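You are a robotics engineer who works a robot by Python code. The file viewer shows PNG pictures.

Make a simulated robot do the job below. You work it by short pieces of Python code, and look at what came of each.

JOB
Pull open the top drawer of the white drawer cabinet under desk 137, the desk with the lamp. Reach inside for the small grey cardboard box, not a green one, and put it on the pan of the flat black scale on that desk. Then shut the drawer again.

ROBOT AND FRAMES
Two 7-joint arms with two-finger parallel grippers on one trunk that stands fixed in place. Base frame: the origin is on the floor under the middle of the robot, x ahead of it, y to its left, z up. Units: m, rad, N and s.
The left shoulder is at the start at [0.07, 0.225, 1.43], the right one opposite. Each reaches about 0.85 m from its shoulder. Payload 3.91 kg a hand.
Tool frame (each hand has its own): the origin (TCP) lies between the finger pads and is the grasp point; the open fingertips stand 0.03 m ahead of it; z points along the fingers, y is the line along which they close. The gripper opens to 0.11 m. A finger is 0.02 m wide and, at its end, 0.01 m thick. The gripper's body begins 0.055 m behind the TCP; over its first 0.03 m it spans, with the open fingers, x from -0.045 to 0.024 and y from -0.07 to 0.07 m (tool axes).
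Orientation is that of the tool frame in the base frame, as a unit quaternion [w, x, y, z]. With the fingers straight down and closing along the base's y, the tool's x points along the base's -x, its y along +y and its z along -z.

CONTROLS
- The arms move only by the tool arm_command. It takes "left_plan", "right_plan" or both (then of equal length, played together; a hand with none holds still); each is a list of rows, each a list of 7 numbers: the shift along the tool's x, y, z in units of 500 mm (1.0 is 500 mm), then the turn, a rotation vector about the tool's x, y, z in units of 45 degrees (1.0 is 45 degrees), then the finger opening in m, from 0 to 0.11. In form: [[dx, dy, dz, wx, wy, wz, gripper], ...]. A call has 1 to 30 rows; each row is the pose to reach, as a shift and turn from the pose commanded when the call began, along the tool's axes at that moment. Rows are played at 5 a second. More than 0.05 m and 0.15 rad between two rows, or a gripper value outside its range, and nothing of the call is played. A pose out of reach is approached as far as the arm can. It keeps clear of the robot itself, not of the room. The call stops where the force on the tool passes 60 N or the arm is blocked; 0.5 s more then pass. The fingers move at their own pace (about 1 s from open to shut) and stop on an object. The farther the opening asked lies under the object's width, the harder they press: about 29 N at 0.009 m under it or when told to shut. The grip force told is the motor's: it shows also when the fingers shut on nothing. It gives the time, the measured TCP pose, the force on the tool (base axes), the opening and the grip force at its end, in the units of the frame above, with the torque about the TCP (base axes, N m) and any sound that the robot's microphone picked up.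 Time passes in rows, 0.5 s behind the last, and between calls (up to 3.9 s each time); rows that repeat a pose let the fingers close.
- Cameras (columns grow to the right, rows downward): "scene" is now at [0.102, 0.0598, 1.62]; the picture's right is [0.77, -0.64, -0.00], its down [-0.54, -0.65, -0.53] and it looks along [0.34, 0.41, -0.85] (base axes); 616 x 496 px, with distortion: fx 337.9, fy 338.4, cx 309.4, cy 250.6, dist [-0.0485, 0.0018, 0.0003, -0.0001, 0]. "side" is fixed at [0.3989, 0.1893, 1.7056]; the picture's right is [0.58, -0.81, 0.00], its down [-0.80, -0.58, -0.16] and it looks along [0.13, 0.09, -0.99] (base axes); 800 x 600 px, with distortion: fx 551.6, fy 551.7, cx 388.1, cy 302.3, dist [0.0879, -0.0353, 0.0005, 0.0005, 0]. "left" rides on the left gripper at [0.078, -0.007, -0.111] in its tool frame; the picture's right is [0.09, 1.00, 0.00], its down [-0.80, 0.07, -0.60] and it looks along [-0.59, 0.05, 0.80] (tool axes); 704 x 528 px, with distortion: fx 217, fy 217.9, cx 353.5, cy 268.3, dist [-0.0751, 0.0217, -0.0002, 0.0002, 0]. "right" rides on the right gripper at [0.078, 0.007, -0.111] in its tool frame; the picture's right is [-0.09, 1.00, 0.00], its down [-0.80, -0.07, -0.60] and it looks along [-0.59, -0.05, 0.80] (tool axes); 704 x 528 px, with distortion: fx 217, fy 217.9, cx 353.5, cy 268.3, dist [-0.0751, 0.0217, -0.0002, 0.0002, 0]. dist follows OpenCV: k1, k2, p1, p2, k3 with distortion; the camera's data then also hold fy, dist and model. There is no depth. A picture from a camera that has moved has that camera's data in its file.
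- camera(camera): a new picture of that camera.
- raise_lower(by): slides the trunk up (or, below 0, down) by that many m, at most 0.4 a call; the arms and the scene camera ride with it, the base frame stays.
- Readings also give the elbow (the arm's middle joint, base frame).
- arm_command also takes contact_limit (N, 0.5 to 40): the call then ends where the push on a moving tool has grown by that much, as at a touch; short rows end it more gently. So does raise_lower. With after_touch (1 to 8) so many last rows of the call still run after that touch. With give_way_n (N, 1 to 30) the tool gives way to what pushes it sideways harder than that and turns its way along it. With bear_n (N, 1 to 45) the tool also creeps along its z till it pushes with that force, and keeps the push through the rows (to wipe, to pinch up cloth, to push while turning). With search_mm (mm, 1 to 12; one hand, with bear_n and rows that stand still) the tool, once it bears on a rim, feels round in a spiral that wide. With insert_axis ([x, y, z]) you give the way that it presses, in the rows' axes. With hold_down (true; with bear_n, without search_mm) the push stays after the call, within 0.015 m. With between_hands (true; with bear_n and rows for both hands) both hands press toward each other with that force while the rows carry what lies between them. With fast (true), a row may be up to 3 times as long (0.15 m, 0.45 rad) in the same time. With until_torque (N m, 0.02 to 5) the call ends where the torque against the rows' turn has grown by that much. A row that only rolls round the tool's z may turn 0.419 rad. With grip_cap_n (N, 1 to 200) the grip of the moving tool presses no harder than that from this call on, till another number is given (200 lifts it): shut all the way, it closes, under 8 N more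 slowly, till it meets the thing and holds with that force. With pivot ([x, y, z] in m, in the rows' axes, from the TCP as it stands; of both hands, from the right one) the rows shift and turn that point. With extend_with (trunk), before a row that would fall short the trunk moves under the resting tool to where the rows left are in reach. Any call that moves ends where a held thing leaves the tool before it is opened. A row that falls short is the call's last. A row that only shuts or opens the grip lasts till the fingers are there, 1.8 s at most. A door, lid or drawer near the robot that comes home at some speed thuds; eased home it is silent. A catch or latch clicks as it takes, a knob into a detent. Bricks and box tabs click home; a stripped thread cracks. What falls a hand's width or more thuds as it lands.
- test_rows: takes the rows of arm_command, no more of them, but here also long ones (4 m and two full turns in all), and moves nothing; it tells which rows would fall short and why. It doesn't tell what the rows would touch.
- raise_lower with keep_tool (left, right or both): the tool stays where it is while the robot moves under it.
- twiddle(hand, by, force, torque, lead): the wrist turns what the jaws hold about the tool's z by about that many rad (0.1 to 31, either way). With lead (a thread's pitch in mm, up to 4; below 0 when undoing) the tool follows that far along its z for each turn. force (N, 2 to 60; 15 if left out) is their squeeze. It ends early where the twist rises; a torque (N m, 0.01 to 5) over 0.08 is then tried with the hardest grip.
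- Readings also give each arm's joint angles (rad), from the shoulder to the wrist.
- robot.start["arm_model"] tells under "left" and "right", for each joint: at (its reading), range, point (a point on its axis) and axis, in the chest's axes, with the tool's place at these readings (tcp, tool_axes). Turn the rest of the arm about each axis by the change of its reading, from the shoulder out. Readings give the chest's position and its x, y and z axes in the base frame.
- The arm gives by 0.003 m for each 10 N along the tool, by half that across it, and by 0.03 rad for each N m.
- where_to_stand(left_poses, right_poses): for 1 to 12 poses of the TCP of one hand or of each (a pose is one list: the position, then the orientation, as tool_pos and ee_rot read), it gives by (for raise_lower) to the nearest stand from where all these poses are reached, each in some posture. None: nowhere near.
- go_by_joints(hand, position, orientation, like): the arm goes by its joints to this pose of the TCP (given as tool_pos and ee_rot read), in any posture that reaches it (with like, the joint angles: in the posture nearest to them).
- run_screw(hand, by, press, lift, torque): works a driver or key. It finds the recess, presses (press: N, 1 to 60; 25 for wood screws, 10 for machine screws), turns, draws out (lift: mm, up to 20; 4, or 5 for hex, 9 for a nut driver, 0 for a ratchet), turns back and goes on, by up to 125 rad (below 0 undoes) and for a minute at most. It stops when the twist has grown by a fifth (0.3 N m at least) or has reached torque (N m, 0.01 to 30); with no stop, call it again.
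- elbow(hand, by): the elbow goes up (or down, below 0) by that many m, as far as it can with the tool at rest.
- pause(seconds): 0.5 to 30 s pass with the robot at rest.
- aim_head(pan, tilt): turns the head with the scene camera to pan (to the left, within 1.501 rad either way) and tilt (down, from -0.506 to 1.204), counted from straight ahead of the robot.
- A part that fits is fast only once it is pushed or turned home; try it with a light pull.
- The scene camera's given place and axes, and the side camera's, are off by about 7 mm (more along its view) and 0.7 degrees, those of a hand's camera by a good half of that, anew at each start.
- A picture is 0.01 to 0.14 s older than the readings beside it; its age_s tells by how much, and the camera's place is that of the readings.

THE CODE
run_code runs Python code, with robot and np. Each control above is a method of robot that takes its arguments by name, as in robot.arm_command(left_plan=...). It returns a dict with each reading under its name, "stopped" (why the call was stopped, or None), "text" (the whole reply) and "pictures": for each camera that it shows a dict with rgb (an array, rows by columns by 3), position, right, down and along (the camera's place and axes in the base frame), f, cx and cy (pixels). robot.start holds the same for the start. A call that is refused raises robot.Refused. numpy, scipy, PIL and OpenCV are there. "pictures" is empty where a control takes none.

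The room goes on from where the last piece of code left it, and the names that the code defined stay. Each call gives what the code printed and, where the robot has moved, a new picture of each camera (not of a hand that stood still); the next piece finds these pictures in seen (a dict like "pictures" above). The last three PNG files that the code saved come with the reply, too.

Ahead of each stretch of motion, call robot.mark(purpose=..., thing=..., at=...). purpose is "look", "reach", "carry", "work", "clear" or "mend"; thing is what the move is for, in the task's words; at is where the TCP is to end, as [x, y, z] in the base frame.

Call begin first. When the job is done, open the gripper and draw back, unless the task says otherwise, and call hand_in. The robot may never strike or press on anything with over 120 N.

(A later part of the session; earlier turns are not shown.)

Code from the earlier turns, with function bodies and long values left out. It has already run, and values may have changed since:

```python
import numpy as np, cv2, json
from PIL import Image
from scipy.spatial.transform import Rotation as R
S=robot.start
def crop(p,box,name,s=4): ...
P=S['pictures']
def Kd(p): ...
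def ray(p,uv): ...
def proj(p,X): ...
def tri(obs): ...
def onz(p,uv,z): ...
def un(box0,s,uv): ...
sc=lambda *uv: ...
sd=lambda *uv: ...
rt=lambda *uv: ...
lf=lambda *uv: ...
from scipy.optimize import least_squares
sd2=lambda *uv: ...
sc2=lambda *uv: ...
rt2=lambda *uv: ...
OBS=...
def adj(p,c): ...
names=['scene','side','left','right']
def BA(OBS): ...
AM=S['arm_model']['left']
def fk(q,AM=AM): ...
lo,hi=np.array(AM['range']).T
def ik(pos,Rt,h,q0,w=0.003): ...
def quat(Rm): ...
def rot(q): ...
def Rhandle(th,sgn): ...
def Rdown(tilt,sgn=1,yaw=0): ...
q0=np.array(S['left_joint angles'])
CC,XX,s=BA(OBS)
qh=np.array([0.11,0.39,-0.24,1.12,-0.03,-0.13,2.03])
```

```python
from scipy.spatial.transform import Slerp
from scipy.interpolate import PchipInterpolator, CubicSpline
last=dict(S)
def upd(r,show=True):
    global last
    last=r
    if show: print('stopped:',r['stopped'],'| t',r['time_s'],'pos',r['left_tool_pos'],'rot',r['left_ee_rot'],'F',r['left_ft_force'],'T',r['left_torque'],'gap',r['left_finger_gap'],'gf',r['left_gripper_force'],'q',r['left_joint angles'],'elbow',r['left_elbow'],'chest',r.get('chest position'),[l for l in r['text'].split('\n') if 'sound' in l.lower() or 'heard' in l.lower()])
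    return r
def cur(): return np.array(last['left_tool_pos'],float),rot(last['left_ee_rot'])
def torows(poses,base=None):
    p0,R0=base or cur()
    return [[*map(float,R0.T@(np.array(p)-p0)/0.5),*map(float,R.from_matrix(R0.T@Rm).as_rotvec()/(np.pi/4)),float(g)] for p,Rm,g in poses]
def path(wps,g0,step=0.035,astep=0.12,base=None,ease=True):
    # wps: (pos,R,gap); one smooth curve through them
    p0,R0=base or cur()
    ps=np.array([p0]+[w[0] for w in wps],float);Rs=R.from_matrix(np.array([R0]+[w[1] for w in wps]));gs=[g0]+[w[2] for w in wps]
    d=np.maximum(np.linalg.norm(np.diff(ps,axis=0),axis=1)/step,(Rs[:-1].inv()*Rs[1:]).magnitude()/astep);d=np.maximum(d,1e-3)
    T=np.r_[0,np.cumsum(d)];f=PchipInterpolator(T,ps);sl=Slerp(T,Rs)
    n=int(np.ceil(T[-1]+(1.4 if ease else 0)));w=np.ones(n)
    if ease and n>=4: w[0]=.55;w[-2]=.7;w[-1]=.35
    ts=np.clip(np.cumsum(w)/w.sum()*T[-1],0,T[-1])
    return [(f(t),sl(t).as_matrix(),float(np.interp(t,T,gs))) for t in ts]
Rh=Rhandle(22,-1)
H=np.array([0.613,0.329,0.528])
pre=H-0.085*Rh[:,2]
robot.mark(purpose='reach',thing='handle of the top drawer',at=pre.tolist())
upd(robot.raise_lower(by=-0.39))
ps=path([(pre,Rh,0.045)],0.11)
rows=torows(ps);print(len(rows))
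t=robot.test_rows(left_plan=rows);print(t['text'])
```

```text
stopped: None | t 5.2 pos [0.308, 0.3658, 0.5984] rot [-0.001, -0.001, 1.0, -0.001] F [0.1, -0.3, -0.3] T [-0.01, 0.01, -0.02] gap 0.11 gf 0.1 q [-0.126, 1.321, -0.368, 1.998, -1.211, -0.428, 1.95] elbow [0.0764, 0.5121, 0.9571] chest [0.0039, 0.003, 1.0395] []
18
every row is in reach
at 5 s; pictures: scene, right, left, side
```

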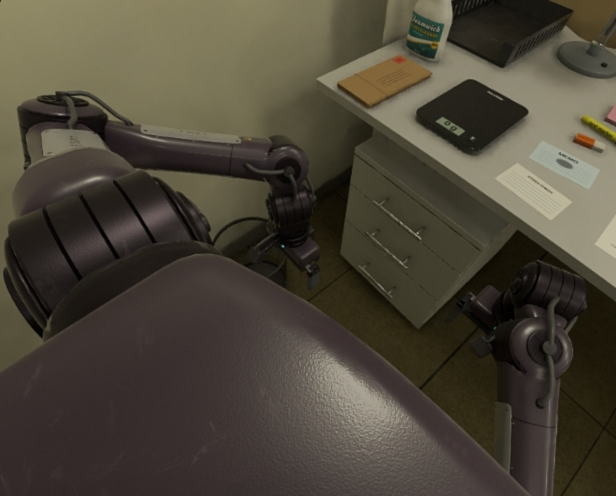

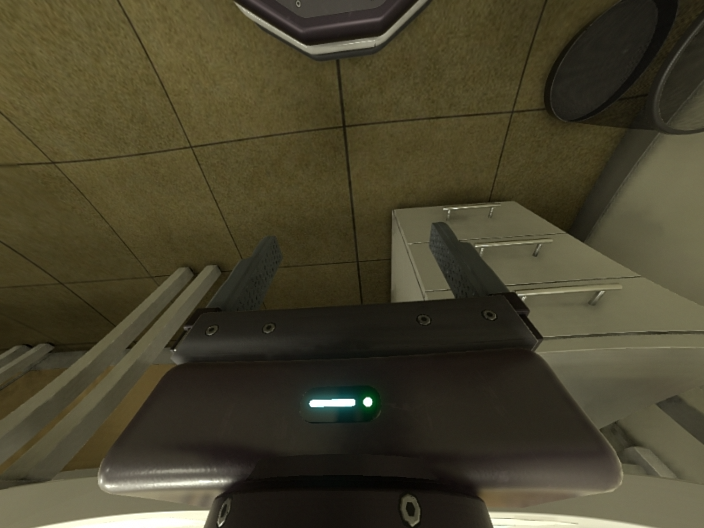

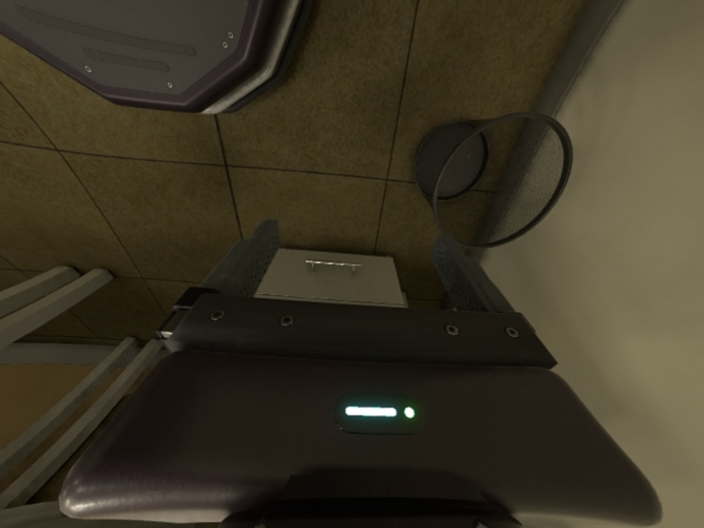

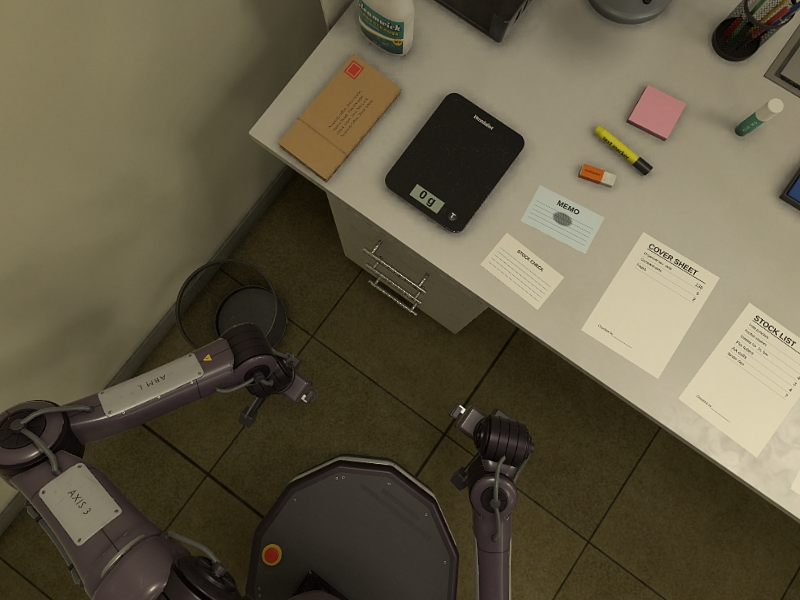

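```python
P1={k:dict(v,name=k) for k,v in seen.items()}
r=upd(robot.arm_command(left_plan=rows))
print(r['text'])
crop(P1['scene'],(335,130,515,340),'a.png',5)
crop(P1['right'],(420,190,660,340),'b.png',5)
```

```text
stopped: None | t 9.8 pos [0.5321, 0.328, 0.559] rot [0.395, -0.585, 0.588, -0.394] F [-0.1, 0.0, -0.4] T [0.0, 0.02, -0.02] gap 0.0462 gf 0.0 q [-0.223, 0.534, -0.253, 1.513, 0.169, -0.079, 2.115] elbow [0.0298, 0.3743, 0.7829] chest [0.0031, 0.0017, 1.0406] []
time_s: 9.8
left_tool_pos: [0.5321, 0.328, 0.559]
left_ee_rot: [0.395, -0.585, 0.588, -0.394]
left_ft_force: [-0.1, 0.0, -0.4]
left_torque: [0.0, 0.02, -0.02]
left_finger_gap: 0.0462
left_gripper_force: 0.0
left_joint angles: [-0.223, 0.534, -0.253, 1.513, 0.169, -0.079, 2.115]
left_elbow: [0.0298, 0.3743, 0.7829]
right_tool_pos: [0.4428, 0.0038, 0.6548]
right_ee_rot: [-0.001, 0.0, 1.0, -0.001]
right_ft_force: [0.2, -0.2, -0.6]
right_torque: [-0.01, 0.0, 0.02]
right_finger_gap: 0.11
right_gripper_force: 0.0
right_joint angles: [0.23, -0.073, -0.627, 1.653, 0.241, -1.89, 0.398]
right_elbow: [0.1517, -0.1899, 0.7561]
left joints allow a turn about the tool's z of: [5.934, -1.571]
trunk travel left (down, up): [-0.535, 0.405]
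chest position: [0.0031, 0.0017, 1.0406]
chest axes: [[1.0, 0.0, -0.0027], [0.0, 1.0, -0.0014], [0.0027, 0.0014, 1.0]]
head pan, tilt: [0.873, 1.004]
at 10 s; pictures: scene, left, side, a.png, b.png
```

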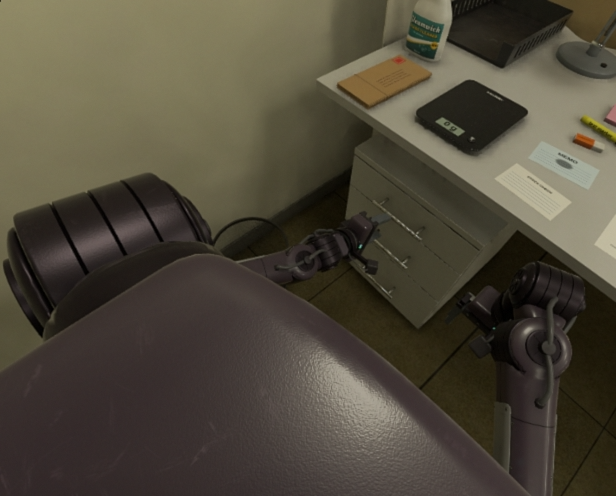

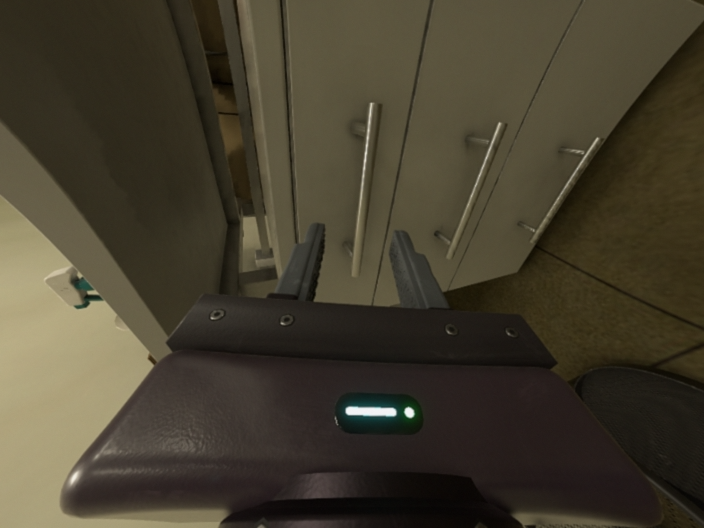

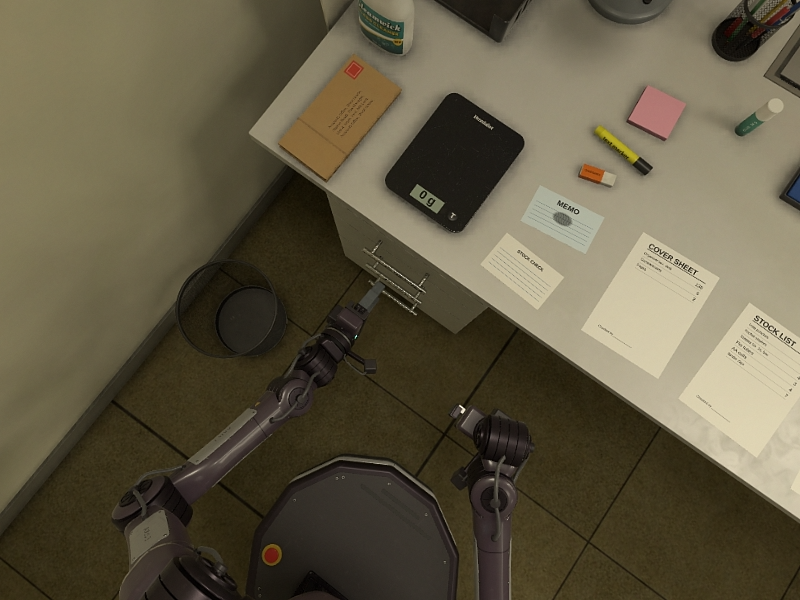

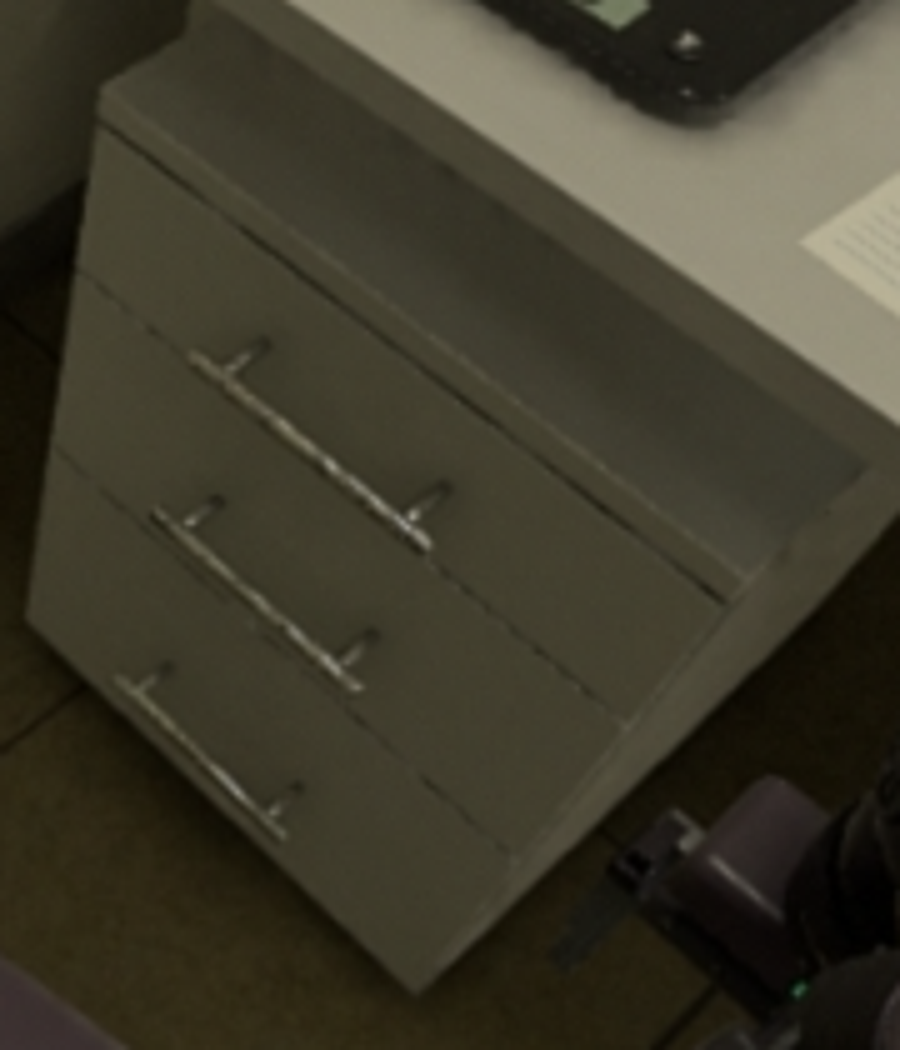

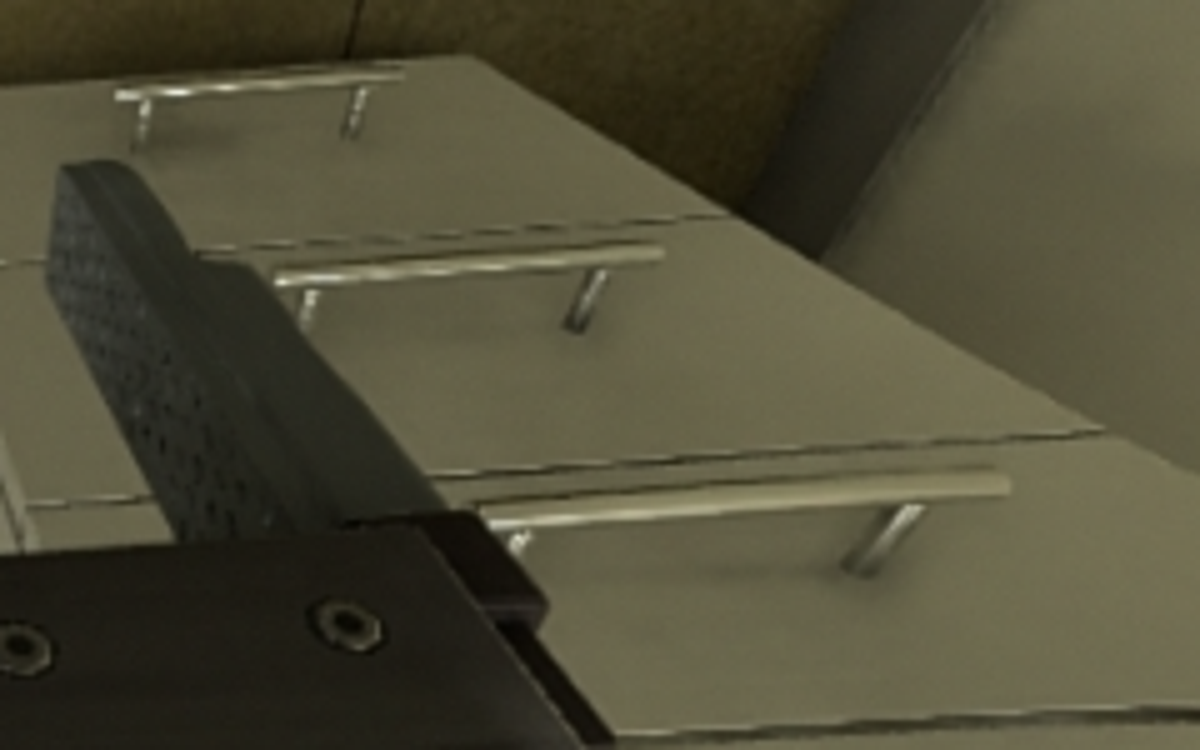

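```python
P2={k:dict(v,name=k) for k,v in seen.items()}
s1=lambda *uv:(P1['scene'],un((335,130),5,uv))
r1=lambda *uv:(P1['right'],un((420,190),5,uv))
l2=lambda *uv:(P2['left'],uv)
OBS['hL']+=[s1(191,356),r1(1008,483),l2(355.5,276)]
OBS['hR']+=[s1(430,547),l2(375.5,103.5)]
OBS['pL']+=[s1(264,346),r1(858,568)]
OBS['pR']+=[s1(446,488)]
OBS['2L']+=[s1(153,511),r1(663,253),l2(448.5,259)]
OBS['2R']+=[s1(360,689),r1(275,281),l2(502.5,123)]
OBS['3R']+=[s1(285,837),r1(115,96),l2(600,138)]
OBS['bR']+=[s1(415,995)]
OBS['bL']+=[s1(26,615),r1(468,55),l2(517.5,273)]
OBS['tL']+=[s1(101,89)]
OBS['desk']+=[(P1['scene'],(316.5,79))]
OBS['logo']+=[(P1['scene'],(495,96))]
OBS['T']=[s1(687,43),sd2(414,701),sc2(405,541)]
CC,XX,s=BA(OBS)
print(CC,np.abs(s.fun).max(),s.cost)
for k in XX: print(k,XX[k],[(p['name'],(proj(adj(p,CC[p['name']]),XX[k])[0]-uv).round(1).tolist()) for p,uv in OBS[k]][-3:])
crop(P2['left'],(280,80,460,300),'a.png',4)
```

```text
{'scene': array([-0.0053,  0.0001, -0.0021, -0.008 , -0.0008,  0.0005]), 'side': array([-0.0004,  0.0019, -0.0053, -0.0046,  0.0016, -0.0075]), 'left': array([-0.004 , -0.0007,  0.0036, -0.0036,  0.0036, -0.0054]), 'right': array([ 0.0001, -0.002 ,  0.0026, -0.0018, -0.003 , -0.0016])} 2.022028597770941 24.74478694814002
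hL [0.6157 0.4126 0.5185] [('scene', [-0.1, -0.2]), ('right', [-0.1, -0.1]), ('left', [-0.2, -0.0])]
hR [0.6182 0.2449 0.5181] [('left', [0.2, -0.2]), ('scene', [-0.1, 0.2]), ('left', [-0.1, 0.0])]
pL [0.6541 0.3927 0.5148] [('left', [-0.0, 0.1]), ('scene', [0.0, 0.1]), ('right', [0.3, -0.8])]
pR [0.6527 0.264  0.5189] [('right', [0.5, -0.1]), ('left', [0.0, -0.0]), ('scene', [-0.3, 0.1])]
2L [0.6155 0.4125 0.3715] [('scene', [0.1, -0.3]), ('right', [-0.0, 0.1]), ('left', [0.2, -0.3])]
2R [0.6166 0.2446 0.3711] [('scene', [-0.3, 0.2]), ('right', [-0.1, 0.1]), ('left', [-0.2, 0.1])]
3R [0.6163 0.2442 0.1637] [('scene', [0.1, 0.0]), ('right', [-0.1, 0.2]), ('left', [0.1, 0.0])]
bR [0.6561 0.1193 0.0414] [('right', [-0.1, -0.3]), ('left', [-0.1, 0.2]), ('scene', [-0.3, -0.3])]
bL [0.6531 0.5351 0.0464] [('scene', [-0.1, 0.9]), ('right', [0.5, 0.3]), ('left', [0.2, -0.0])]
tL [0.6579 0.5381 0.5959] [('right', [0.4, 0.3]), ('left', [0.2, -0.3]), ('scene', [0.2, 0.2])]
desk [0.6262 0.6678 0.7487] [('side', [-0.0, 0.0]), ('right', [-0.1, 0.0]), ('scene', [-0.2, -0.4])]
disp1 [0.6992 0.3594 0.7657] [('side', [-0.2, 0.0]), ('scene', [0.2, -0.0]), ('right', [-0.0, -0.0])]
disp2 [0.7222 0.3592 0.7683] [('side', [-0.1, -0.1]), ('scene', [0.3, 0.3]), ('right', [0.1, -0.1])]
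disp3 [0.7228 0.2984 0.7681] [('side', [0.1, 0.0]), ('scene', [-0.2, -0.1])]
disp4 [0.6991 0.2984 0.766 ] [('side', [0.1, 0.0]), ('scene', [-0.1, -0.1])]
logo [0.8869 0.33   0.7663] [('side', [0.1, -0.0]), ('scene', [0.3, 0.2]), ('scene', [-0.3, -0.2])]
stamp [0.8324 0.5819 0.7607] [('side', [-0.1, 0.1]), ('scene', [0.1, -0.4]), ('right', [-0.1, -0.0])]
envc [0.8558 0.4904 0.7568] [('side', [-0.2, -0.1]), ('scene', [0.3, 0.2]), ('right', [0.0, 0.1])]
note [0.7462 0.1787 0.7556] [('side', [-0.2, 0.1]), ('scene', [0.1, -0.4]), ('right', [-0.2, -0.0])]
T [0.7118 0.2743 0.77  ] [('scene', [-0.1, -0.0]), ('side', [-0.0, 0.0]), ('scene', [0.2, 0.0])]
at 10 s; pictures: a.png
```

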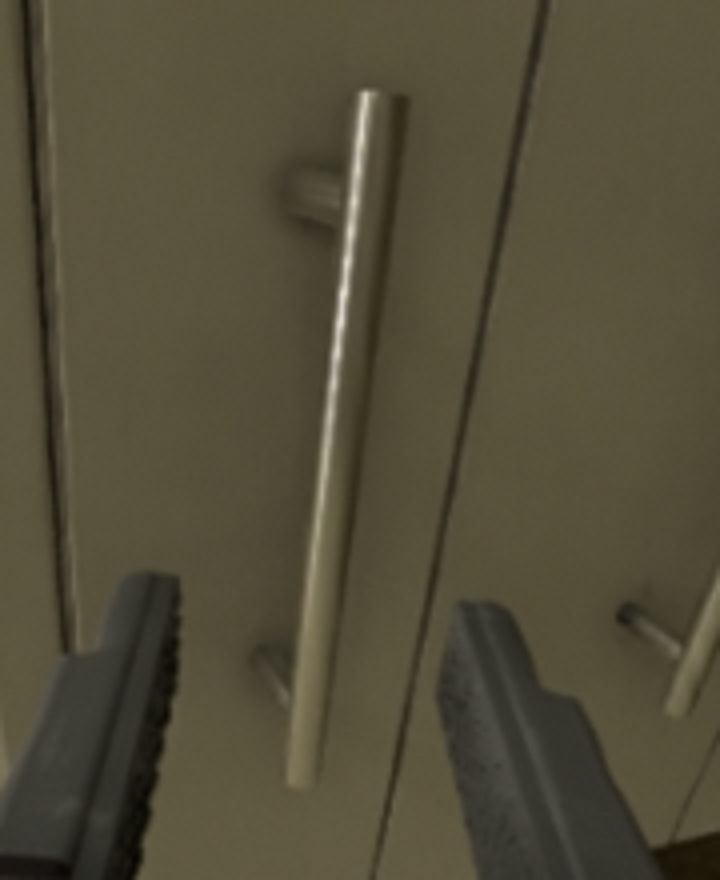

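```python
H=np.array([0.617,0.329,0.5183])
G=H-0.009*Rh[:,2]
robot.mark(purpose='reach',thing='handle of the top drawer',at=G.tolist())
ps=path([(G-0.035*Rh[:,2],Rh,0.04),(G,Rh,0.036)],0.045,step=0.018)
ps+=[(G,Rh,0.0)]
r=upd(robot.arm_command(left_plan=torows(ps)))
```

```text
stopped: None | t 13.0 pos [0.6096, 0.3289, 0.5216] rot [-0.395, 0.588, -0.585, 0.396] F [-2.1, -0.5, -2.2] T [0.08, -0.04, -0.05] gap 0.0119 gf 28.7 q [0.094, 0.422, -0.337, 1.112, 0.12, 0.028, 2.098] elbow [0.1143, 0.3385, 0.7663] chest [0.0041, 0.0011, 1.0393] []
at 13 s; pictures: scene, left, side
```

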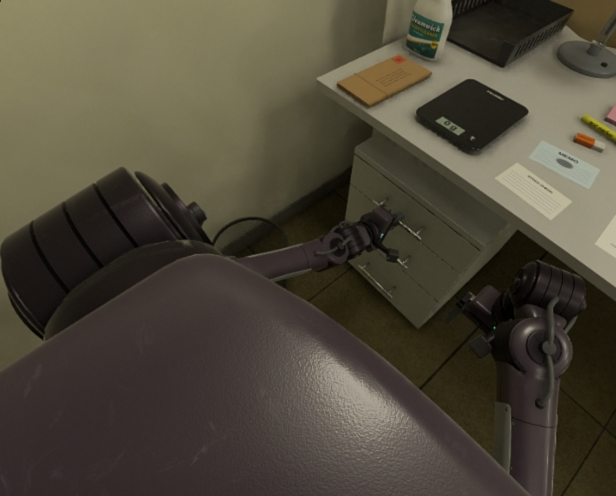

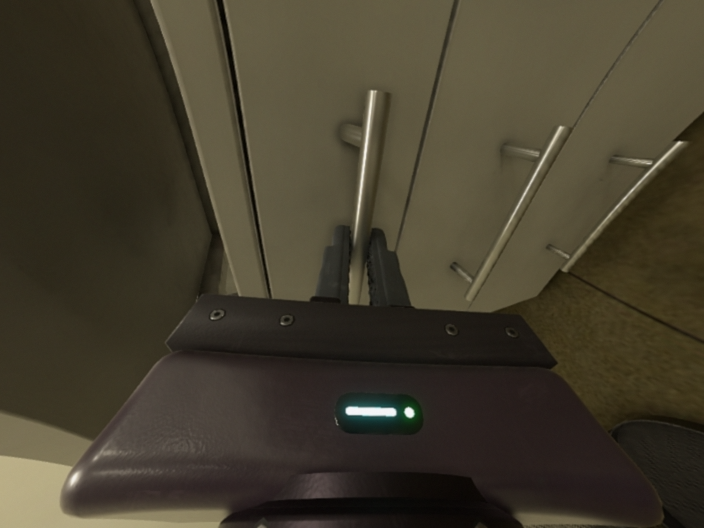

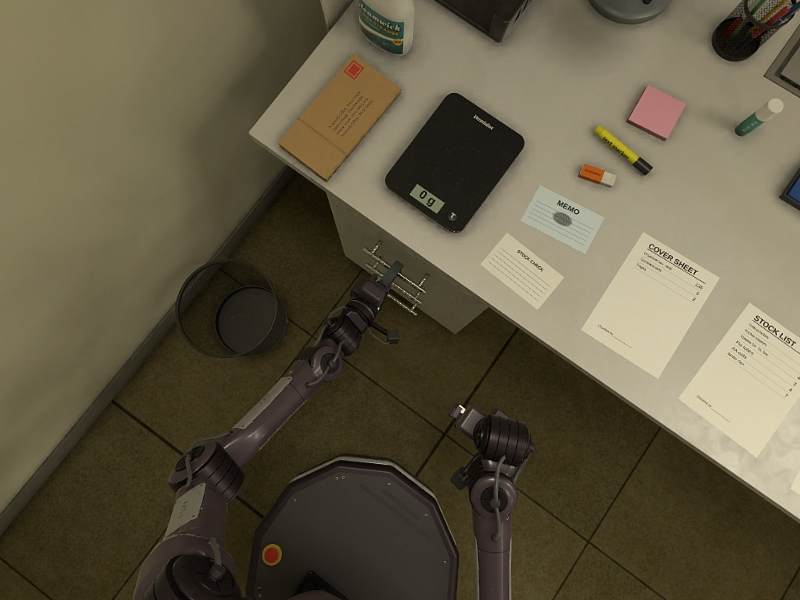

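```python
Gc,Rg=cur()
end=Gc+np.array([-0.30,0,0])
ps=path([(end,Rg,0.0)],0.0,step=0.02)
rows=torows(ps)
t=robot.test_rows(left_plan=rows);print(t['text'])
if 'every row is in reach' in t['text']:
    robot.mark(purpose='work',thing='top drawer',at=end.tolist())
    r=upd(robot.arm_command(left_plan=rows,give_way_n=6,contact_limit=28));print(r['text'])
```

```text
every row is in reach
stopped: None | t 25.5 pos [0.3116, 0.3289, 0.5217] rot [-0.396, 0.587, -0.585, 0.396] F [3.3, -2.4, -1.9] T [0.06, 0.01, 0.03] gap 0.0117 gf 28.5 q [-0.836, 0.503, -0.154, 1.712, 0.368, 0.264, 2.066] elbow [-0.1115, 0.3665, 0.8475] chest [0.0033, 0.0022, 1.0392] []
time_s: 25.5
left_tool_pos: [0.3116, 0.3289, 0.5217]
left_ee_rot: [-0.396, 0.587, -0.585, 0.396]
left_ft_force: [3.3, -2.4, -1.9]
left_torque: [0.06, 0.01, 0.03]
left_finger_gap: 0.0117
left_gripper_force: 28.5
left_joint angles: [-0.836, 0.503, -0.154, 1.712, 0.368, 0.264, 2.066]
left_elbow: [-0.1115, 0.3665, 0.8475]
right_tool_pos: [0.4433, 0.0035, 0.6553]
right_ee_rot: [-0.001, 0.0, 1.0, -0.001]
right_ft_force: [0.9, -0.3, -0.1]
right_torque: [0.0, 0.0, 0.01]
right_finger_gap: 0.11
right_gripper_force: 0.1
right_joint angles: [0.232, -0.075, -0.625, 1.653, 0.239, -1.894, 0.398]
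right_elbow: [0.1531, -0.1923, 0.7528]
left joints allow a turn about the tool's z of: [5.585, -1.396]
trunk travel left (down, up): [-0.535, 0.405]
chest position: [0.0033, 0.0022, 1.0392]
chest axes: [[1.0, 0.0, -0.0026], [0.0, 1.0, -0.0018], [0.0026, 0.0018, 1.0]]
head pan, tilt: [0.873, 1.004]
at 26 s; pictures: scene, left, side
```

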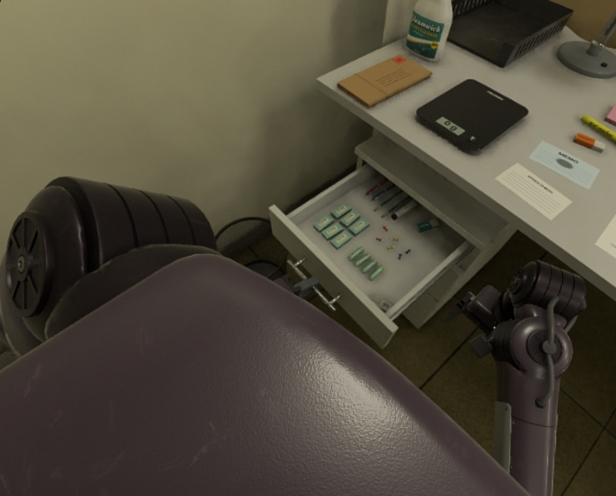

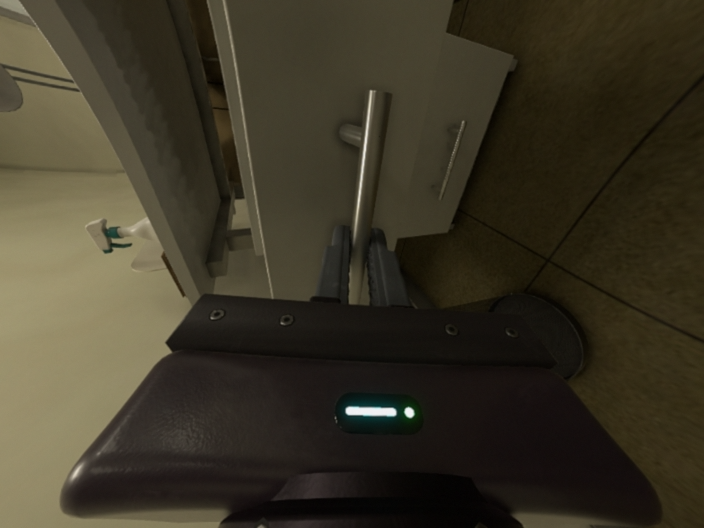

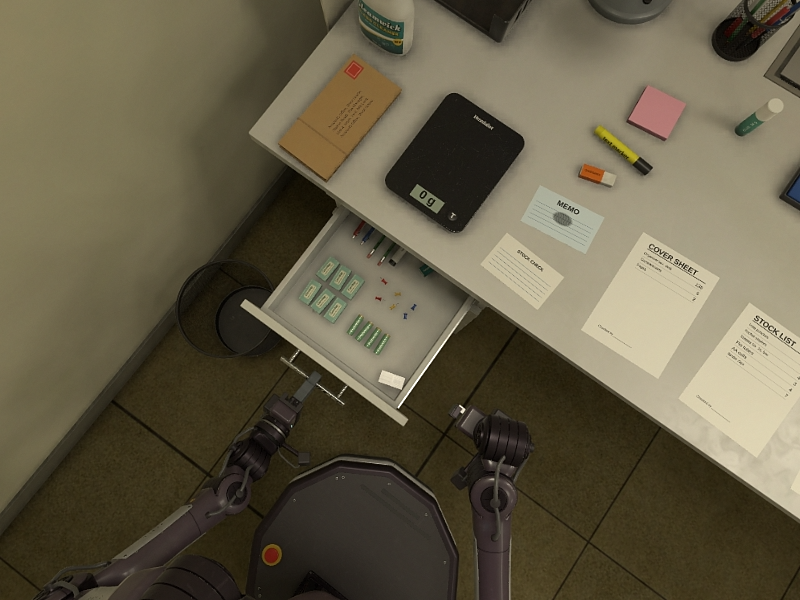

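```python
P3={k:dict(v,name=k) for k,v in seen.items()}
P3['right']=dict(robot.camera(camera='right')['pictures']['right'],name='right')
crop(P3['side'],(230,195,490,435),'a.png',4)
crop(P3['scene'],(260,150,490,360),'b.png',5)
crop(P3['right'],(380,40,704,340),'c.png',3)
```

```text
at 26 s; pictures: a.png, b.png, c.png
```

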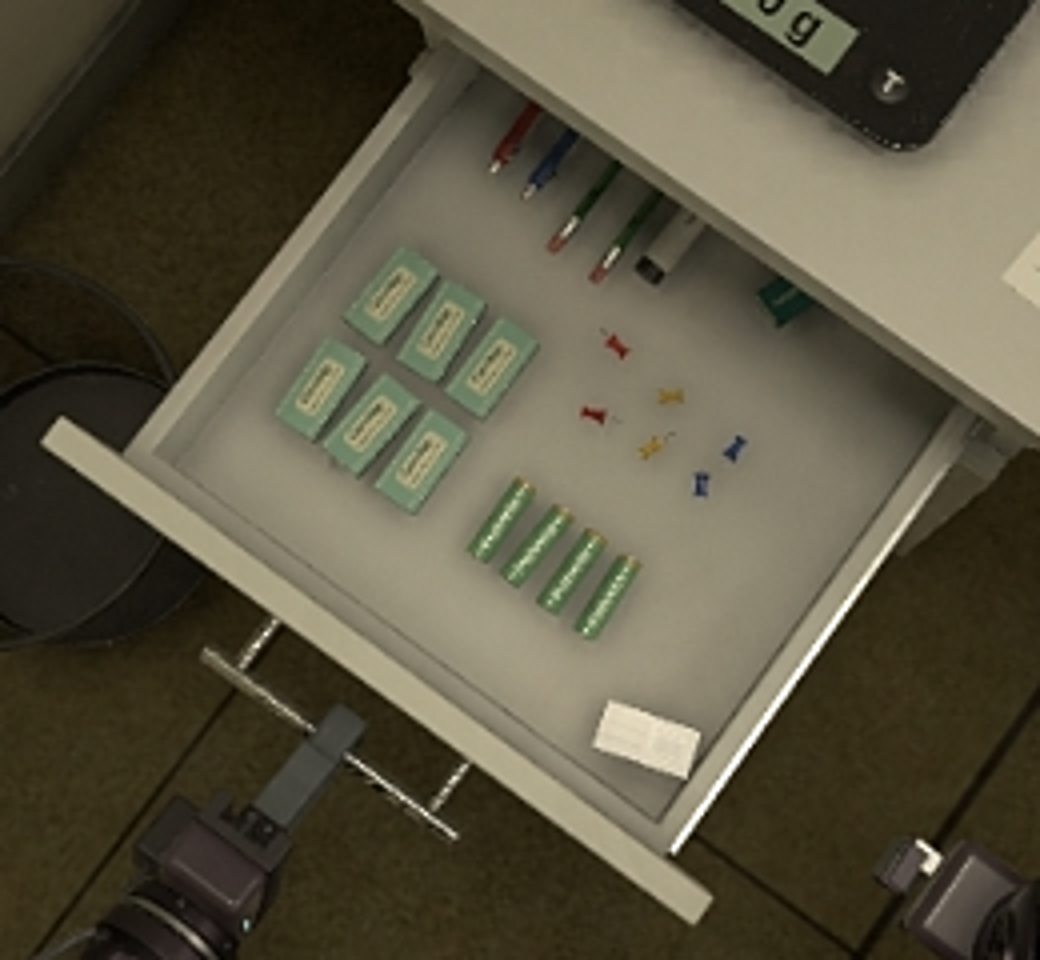

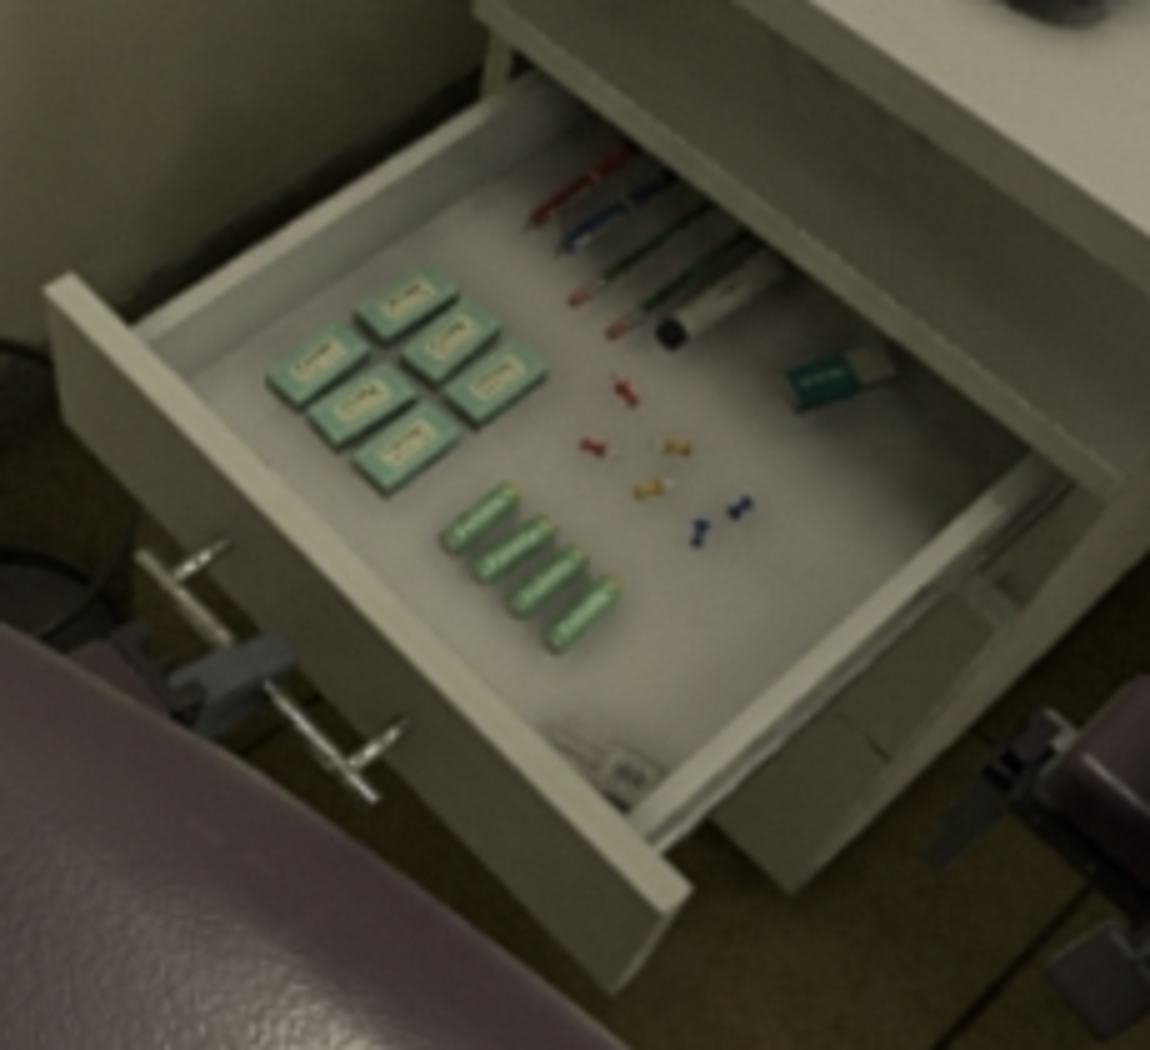

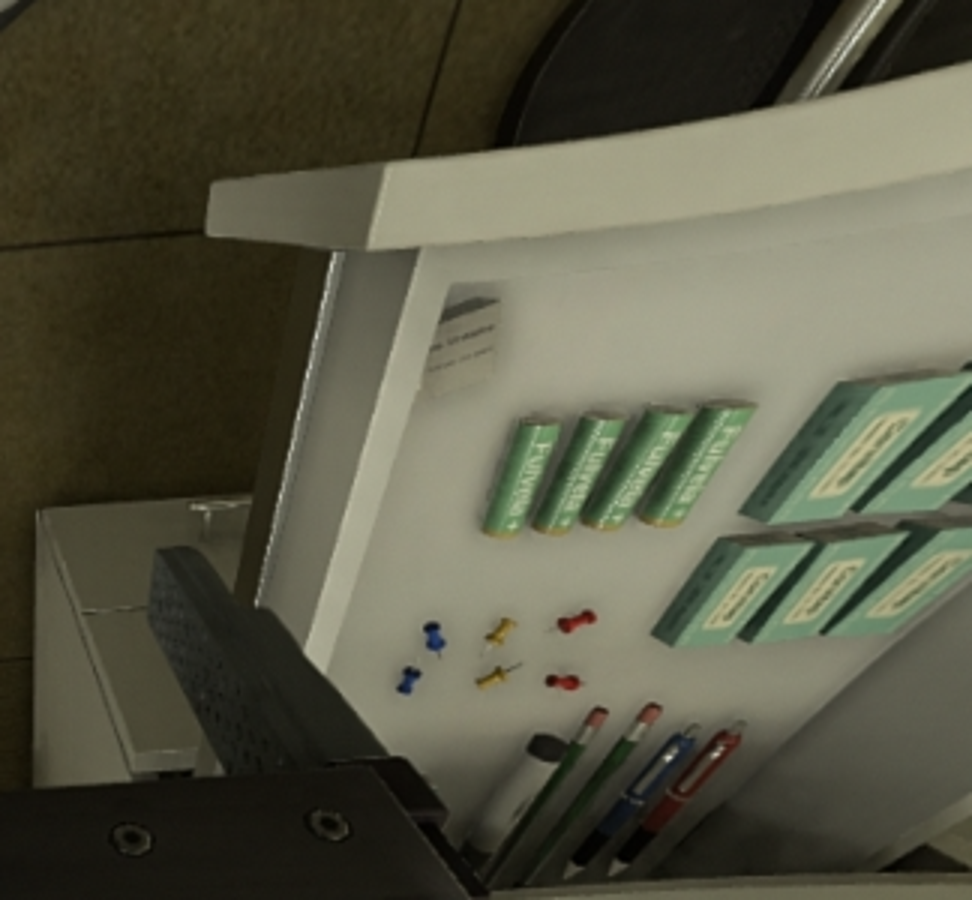

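```python
def avg(cam,n=6):
    ims=[robot.camera(camera=cam)['pictures'][cam] for _ in range(n)]
    return dict(ims[-1],rgb=np.mean([i['rgb'] for i in ims],0),name=cam)
P3['side']=avg('side');P3['scene']=avg('scene')
crop(P3['side'],(360,350,430,420),'a.png',14)
crop(P3['scene'],(360,280,420,350),'b.png',14)
```

```text
at 26 s; pictures: a.png, b.png
```

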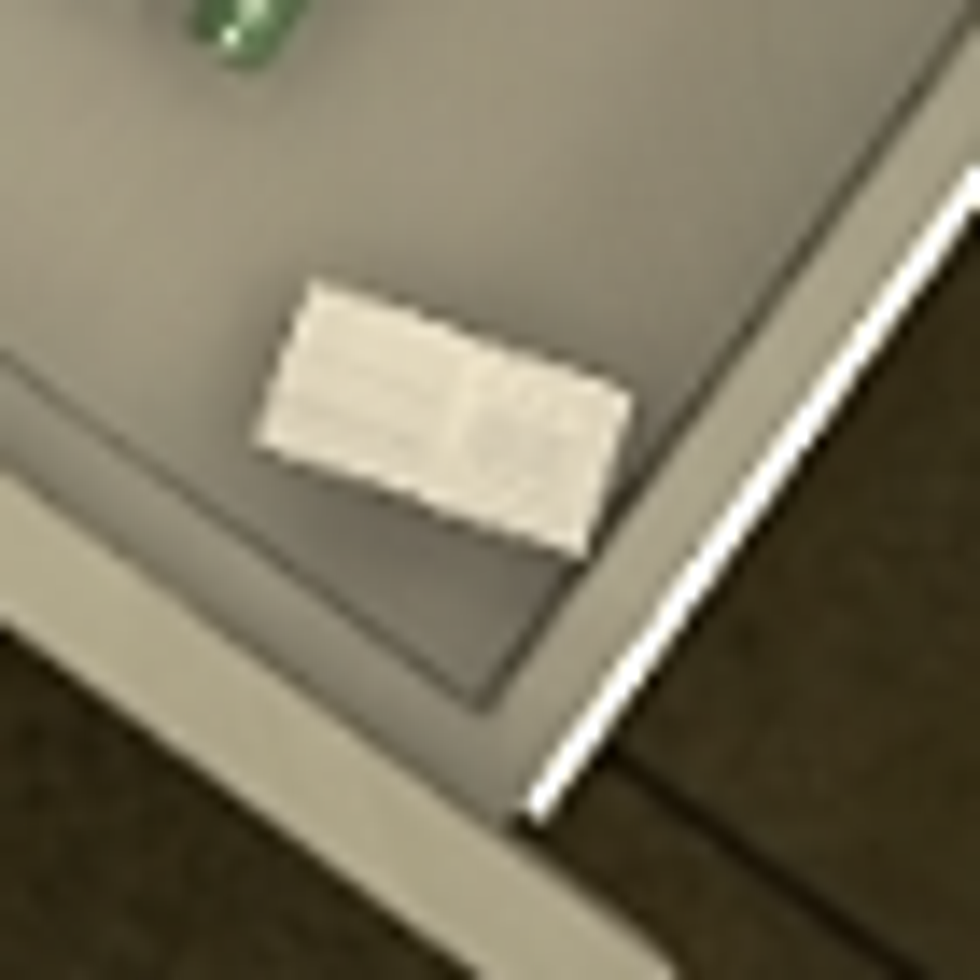

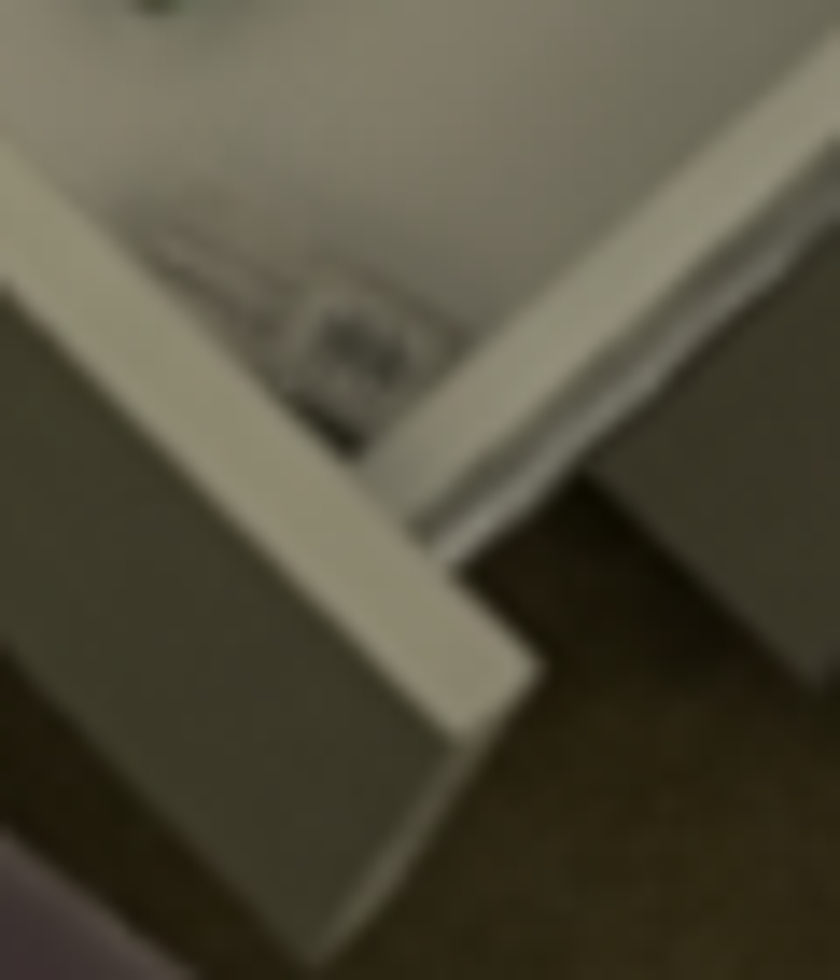

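```python
P3['right']=avg('right')
d3=lambda *uv:(P3['side'],un((230,195),4,uv))
d3z=lambda *uv:(P3['side'],un((360,350),14,uv))
s3=lambda *uv:(P3['scene'],un((260,150),5,uv))
s3z=lambda *uv:(P3['scene'],un((360,280),14,uv))
r3=lambda *uv:(P3['right'],un((380,40),3,uv))
OBS['fTRo']=[d3(694,924),s3z(458,742),r3(385,163)]
OBS['fTRi']=[d3(714,897),s3z(546,666),r3(367,250)]
OBS['fBRo']=[s3z(312,968),r3(211,182)]
OBS['fTLo']=[d3(41,442),s3(45,291)]
OBS['fTLi']=[d3(61,416),s3(73,273)]
OBS['pinR1']=[d3(593,414),s3(593,447),r3(577,621)]
OBS['pinR2']=[d3(617,346),s3(626,393),r3(563,682)]
OBS['pinY1']=[d3(651,447),s3(649,489),r3(501,631)]
OBS['pinY2']=[d3(670,396),s3(677,447),r3(492,678)]
OBS['pinB1']=[d3(702,485),s3(700,532),r3(434,636)]
OBS['pinB2']=[d3(735,448),s3(740,508),r3(409,681)]
OBS['hL2']=[d3(204,653),s3(140,552)]
OBS['hR2']=[d3(457,835),s3(377,799),(P3['left'],(379.5,91.5))]
CC,XX,s=BA(OBS)
print(CC,np.abs(s.fun).max(),s.cost)
for k in XX: print(k,XX[k],[(p['name'],(proj(adj(p,CC[p['name']]),XX[k])[0]-uv).round(1).tolist()) for p,uv in OBS[k]][-3:])
A=lambda o:(adj(o[0],CC[o[0]['name']]),o[1])
def cropc(p,box,name,s=4,lo=1,hi=99):
    a=np.asarray(p['rgb'],np.float32)[box[1]:box[3],box[0]:box[2]]
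    l,h=np.percentile(a,[lo,hi]);a=(a-l)/(h-l)*255
    a=cv2.resize(a,None,fx=s,fy=s,interpolation=cv2.INTER_CUBIC)
    Image.fromarray(np.clip(a,0,255).astype(np.uint8)).save(name)
cropc(P3['right'],(470,90,590,200),'a.png',9)
cropc(P3['side'],(360,350,430,430),'b.png',12)
cropc(P3['scene'],(360,280,420,350),'c.png',14)
```

```text
{'scene': array([-0.0056,  0.0006, -0.0013, -0.0075, -0.0006,  0.0008]), 'side': array([ 0.0005,  0.0009, -0.002 , -0.0046,  0.001 , -0.0083]), 'left': array([-0.0035, -0.0006,  0.0047, -0.0034,  0.0037, -0.0045]), 'right': array([-0.0009, -0.0034,  0.0022, -0.0033, -0.0024, -0.0001])} 2.032355940926209 28.53607763137294
hL [0.616  0.4132 0.5178] [('scene', [-0.1, -0.3]), ('right', [-0.3, -0.0]), ('left', [-0.3, 0.1])]
hR [0.6189 0.2455 0.517 ] [('left', [0.2, -0.1]), ('scene', [-0.0, 0.1]), ('left', [-0.0, 0.0])]
pL [0.6545 0.3933 0.5142] [('left', [-0.0, 0.1]), ('scene', [0.0, -0.0]), ('right', [0.2, -0.8])]
pR [0.6538 0.2647 0.517 ] [('right', [0.6, -0.0]), ('left', [0.1, -0.0]), ('scene', [-0.3, 0.1])]
2L [0.6161 0.4133 0.3704] [('scene', [0.1, -0.4]), ('right', [-0.1, 0.2]), ('left', [0.2, -0.3])]
2R [0.6175 0.2453 0.3693] [('scene', [-0.3, 0.2]), ('right', [-0.1, 0.3]), ('left', [-0.1, 0.1])]
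3R [0.6173 0.245  0.1609] [('scene', [0.1, 0.1]), ('right', [-0.1, 0.2]), ('left', [0.1, 0.0])]
bR [0.6575 0.1202 0.038 ] [('right', [-0.1, -0.3]), ('left', [-0.0, 0.3]), ('scene', [-0.3, -0.3])]
bL [0.6538 0.5361 0.0452] [('scene', [-0.1, 0.8]), ('right', [0.5, 0.3]), ('left', [0.2, -0.1])]
tL [0.6583 0.5386 0.5954] [('right', [0.3, 0.3]), ('left', [0.2, -0.3]), ('scene', [0.2, 0.2])]
desk [0.626  0.6672 0.7493] [('side', [-0.3, 0.1]), ('right', [-0.2, 0.0]), ('scene', [-0.1, -0.6])]
disp1 [0.6999 0.3599 0.7647] [('side', [-0.2, 0.0]), ('scene', [0.3, -0.0]), ('right', [-0.1, -0.0])]
disp2 [0.7229 0.3597 0.7674] [('side', [-0.0, -0.1]), ('scene', [0.3, 0.3]), ('right', [0.1, -0.1])]
disp3 [0.7238 0.2992 0.7663] [('side', [0.1, 0.0]), ('scene', [-0.2, -0.1])]
disp4 [0.7002 0.2992 0.7641] [('side', [0.1, 0.0]), ('scene', [-0.1, -0.1])]
logo [0.8872 0.3306 0.7656] [('side', [0.2, 0.0]), ('scene', [0.2, 0.2]), ('scene', [-0.5, -0.2])]
stamp [0.832  0.5814 0.7614] [('side', [-0.1, 0.1]), ('scene', [0.2, -0.5]), ('right', [-0.1, -0.1])]
envc [0.8556 0.4903 0.7571] [('side', [-0.1, -0.1]), ('scene', [0.4, 0.2]), ('right', [0.1, -0.1])]
note [0.7477 0.1794 0.7533] [('side', [-0.0, 0.1]), ('scene', [0.1, -0.4]), ('right', [-0.1, -0.2])]
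T [0.7127 0.275  0.7687] [('scene', [-0.2, -0.0]), ('side', [0.0, 0.0]), ('scene', [0.3, -0.0])]
fTRo [0.3611 0.1207 0.5713] [('side', [-0.1, -0.1]), ('scene', [0.1, -0.0]), ('right', [-0.0, -0.0])]
fTRi [0.3783 0.1203 0.5736] [('side', [0.2, -0.3]), ('scene', [0.1, -0.2]), ('right', [-0.0, -0.2])]
fBRo [0.3607 0.1209 0.4573] [('scene', [-0.0, -0.2]), ('right', [-0.1, -0.1])]
fTLo [0.3597 0.536  0.5735] [('side', [0.1, -0.0]), ('scene', [-0.1, -0.0])]
fTLi [0.3765 0.5357 0.5747] [('side', [0.2, -0.0]), ('scene', [-0.2, -0.1])]
pinR1 [0.5499 0.3236 0.4937] [('side', [0.1, -0.1]), ('scene', [-0.0, 0.1]), ('right', [0.0, -0.0])]
pinR2 [0.5888 0.3359 0.4938] [('side', [-0.0, -0.1]), ('scene', [0.1, 0.2]), ('right', [0.1, -0.0])]
pinY1 [0.5536 0.2869 0.493 ] [('side', [-0.1, 0.0]), ('scene', [-0.0, 0.1]), ('right', [-0.0, 0.1])]
pinY2 [0.5834 0.2951 0.4932] [('side', [0.0, -0.1]), ('scene', [-0.2, 0.3]), ('right', [0.0, 0.1])]
pinB1 [0.5531 0.2515 0.494 ] [('side', [-0.1, -0.1]), ('scene', [-0.0, 0.4]), ('right', [0.0, 0.2])]
pinB2 [0.5808 0.2486 0.4938] [('side', [-0.0, -0.0]), ('scene', [-0.0, 0.0]), ('right', [-0.0, 0.0])]
hL2 [0.3195 0.4113 0.5239] [('side', [-0.2, 0.0]), ('scene', [0.2, 0.1])]
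hR2 [0.3228 0.2454 0.5182] [('side', [0.0, -0.2]), ('scene', [-0.2, 0.1]), ('left', [-0.0, -0.0])]
at 26 s; pictures: a.png, b.png, c.png
```

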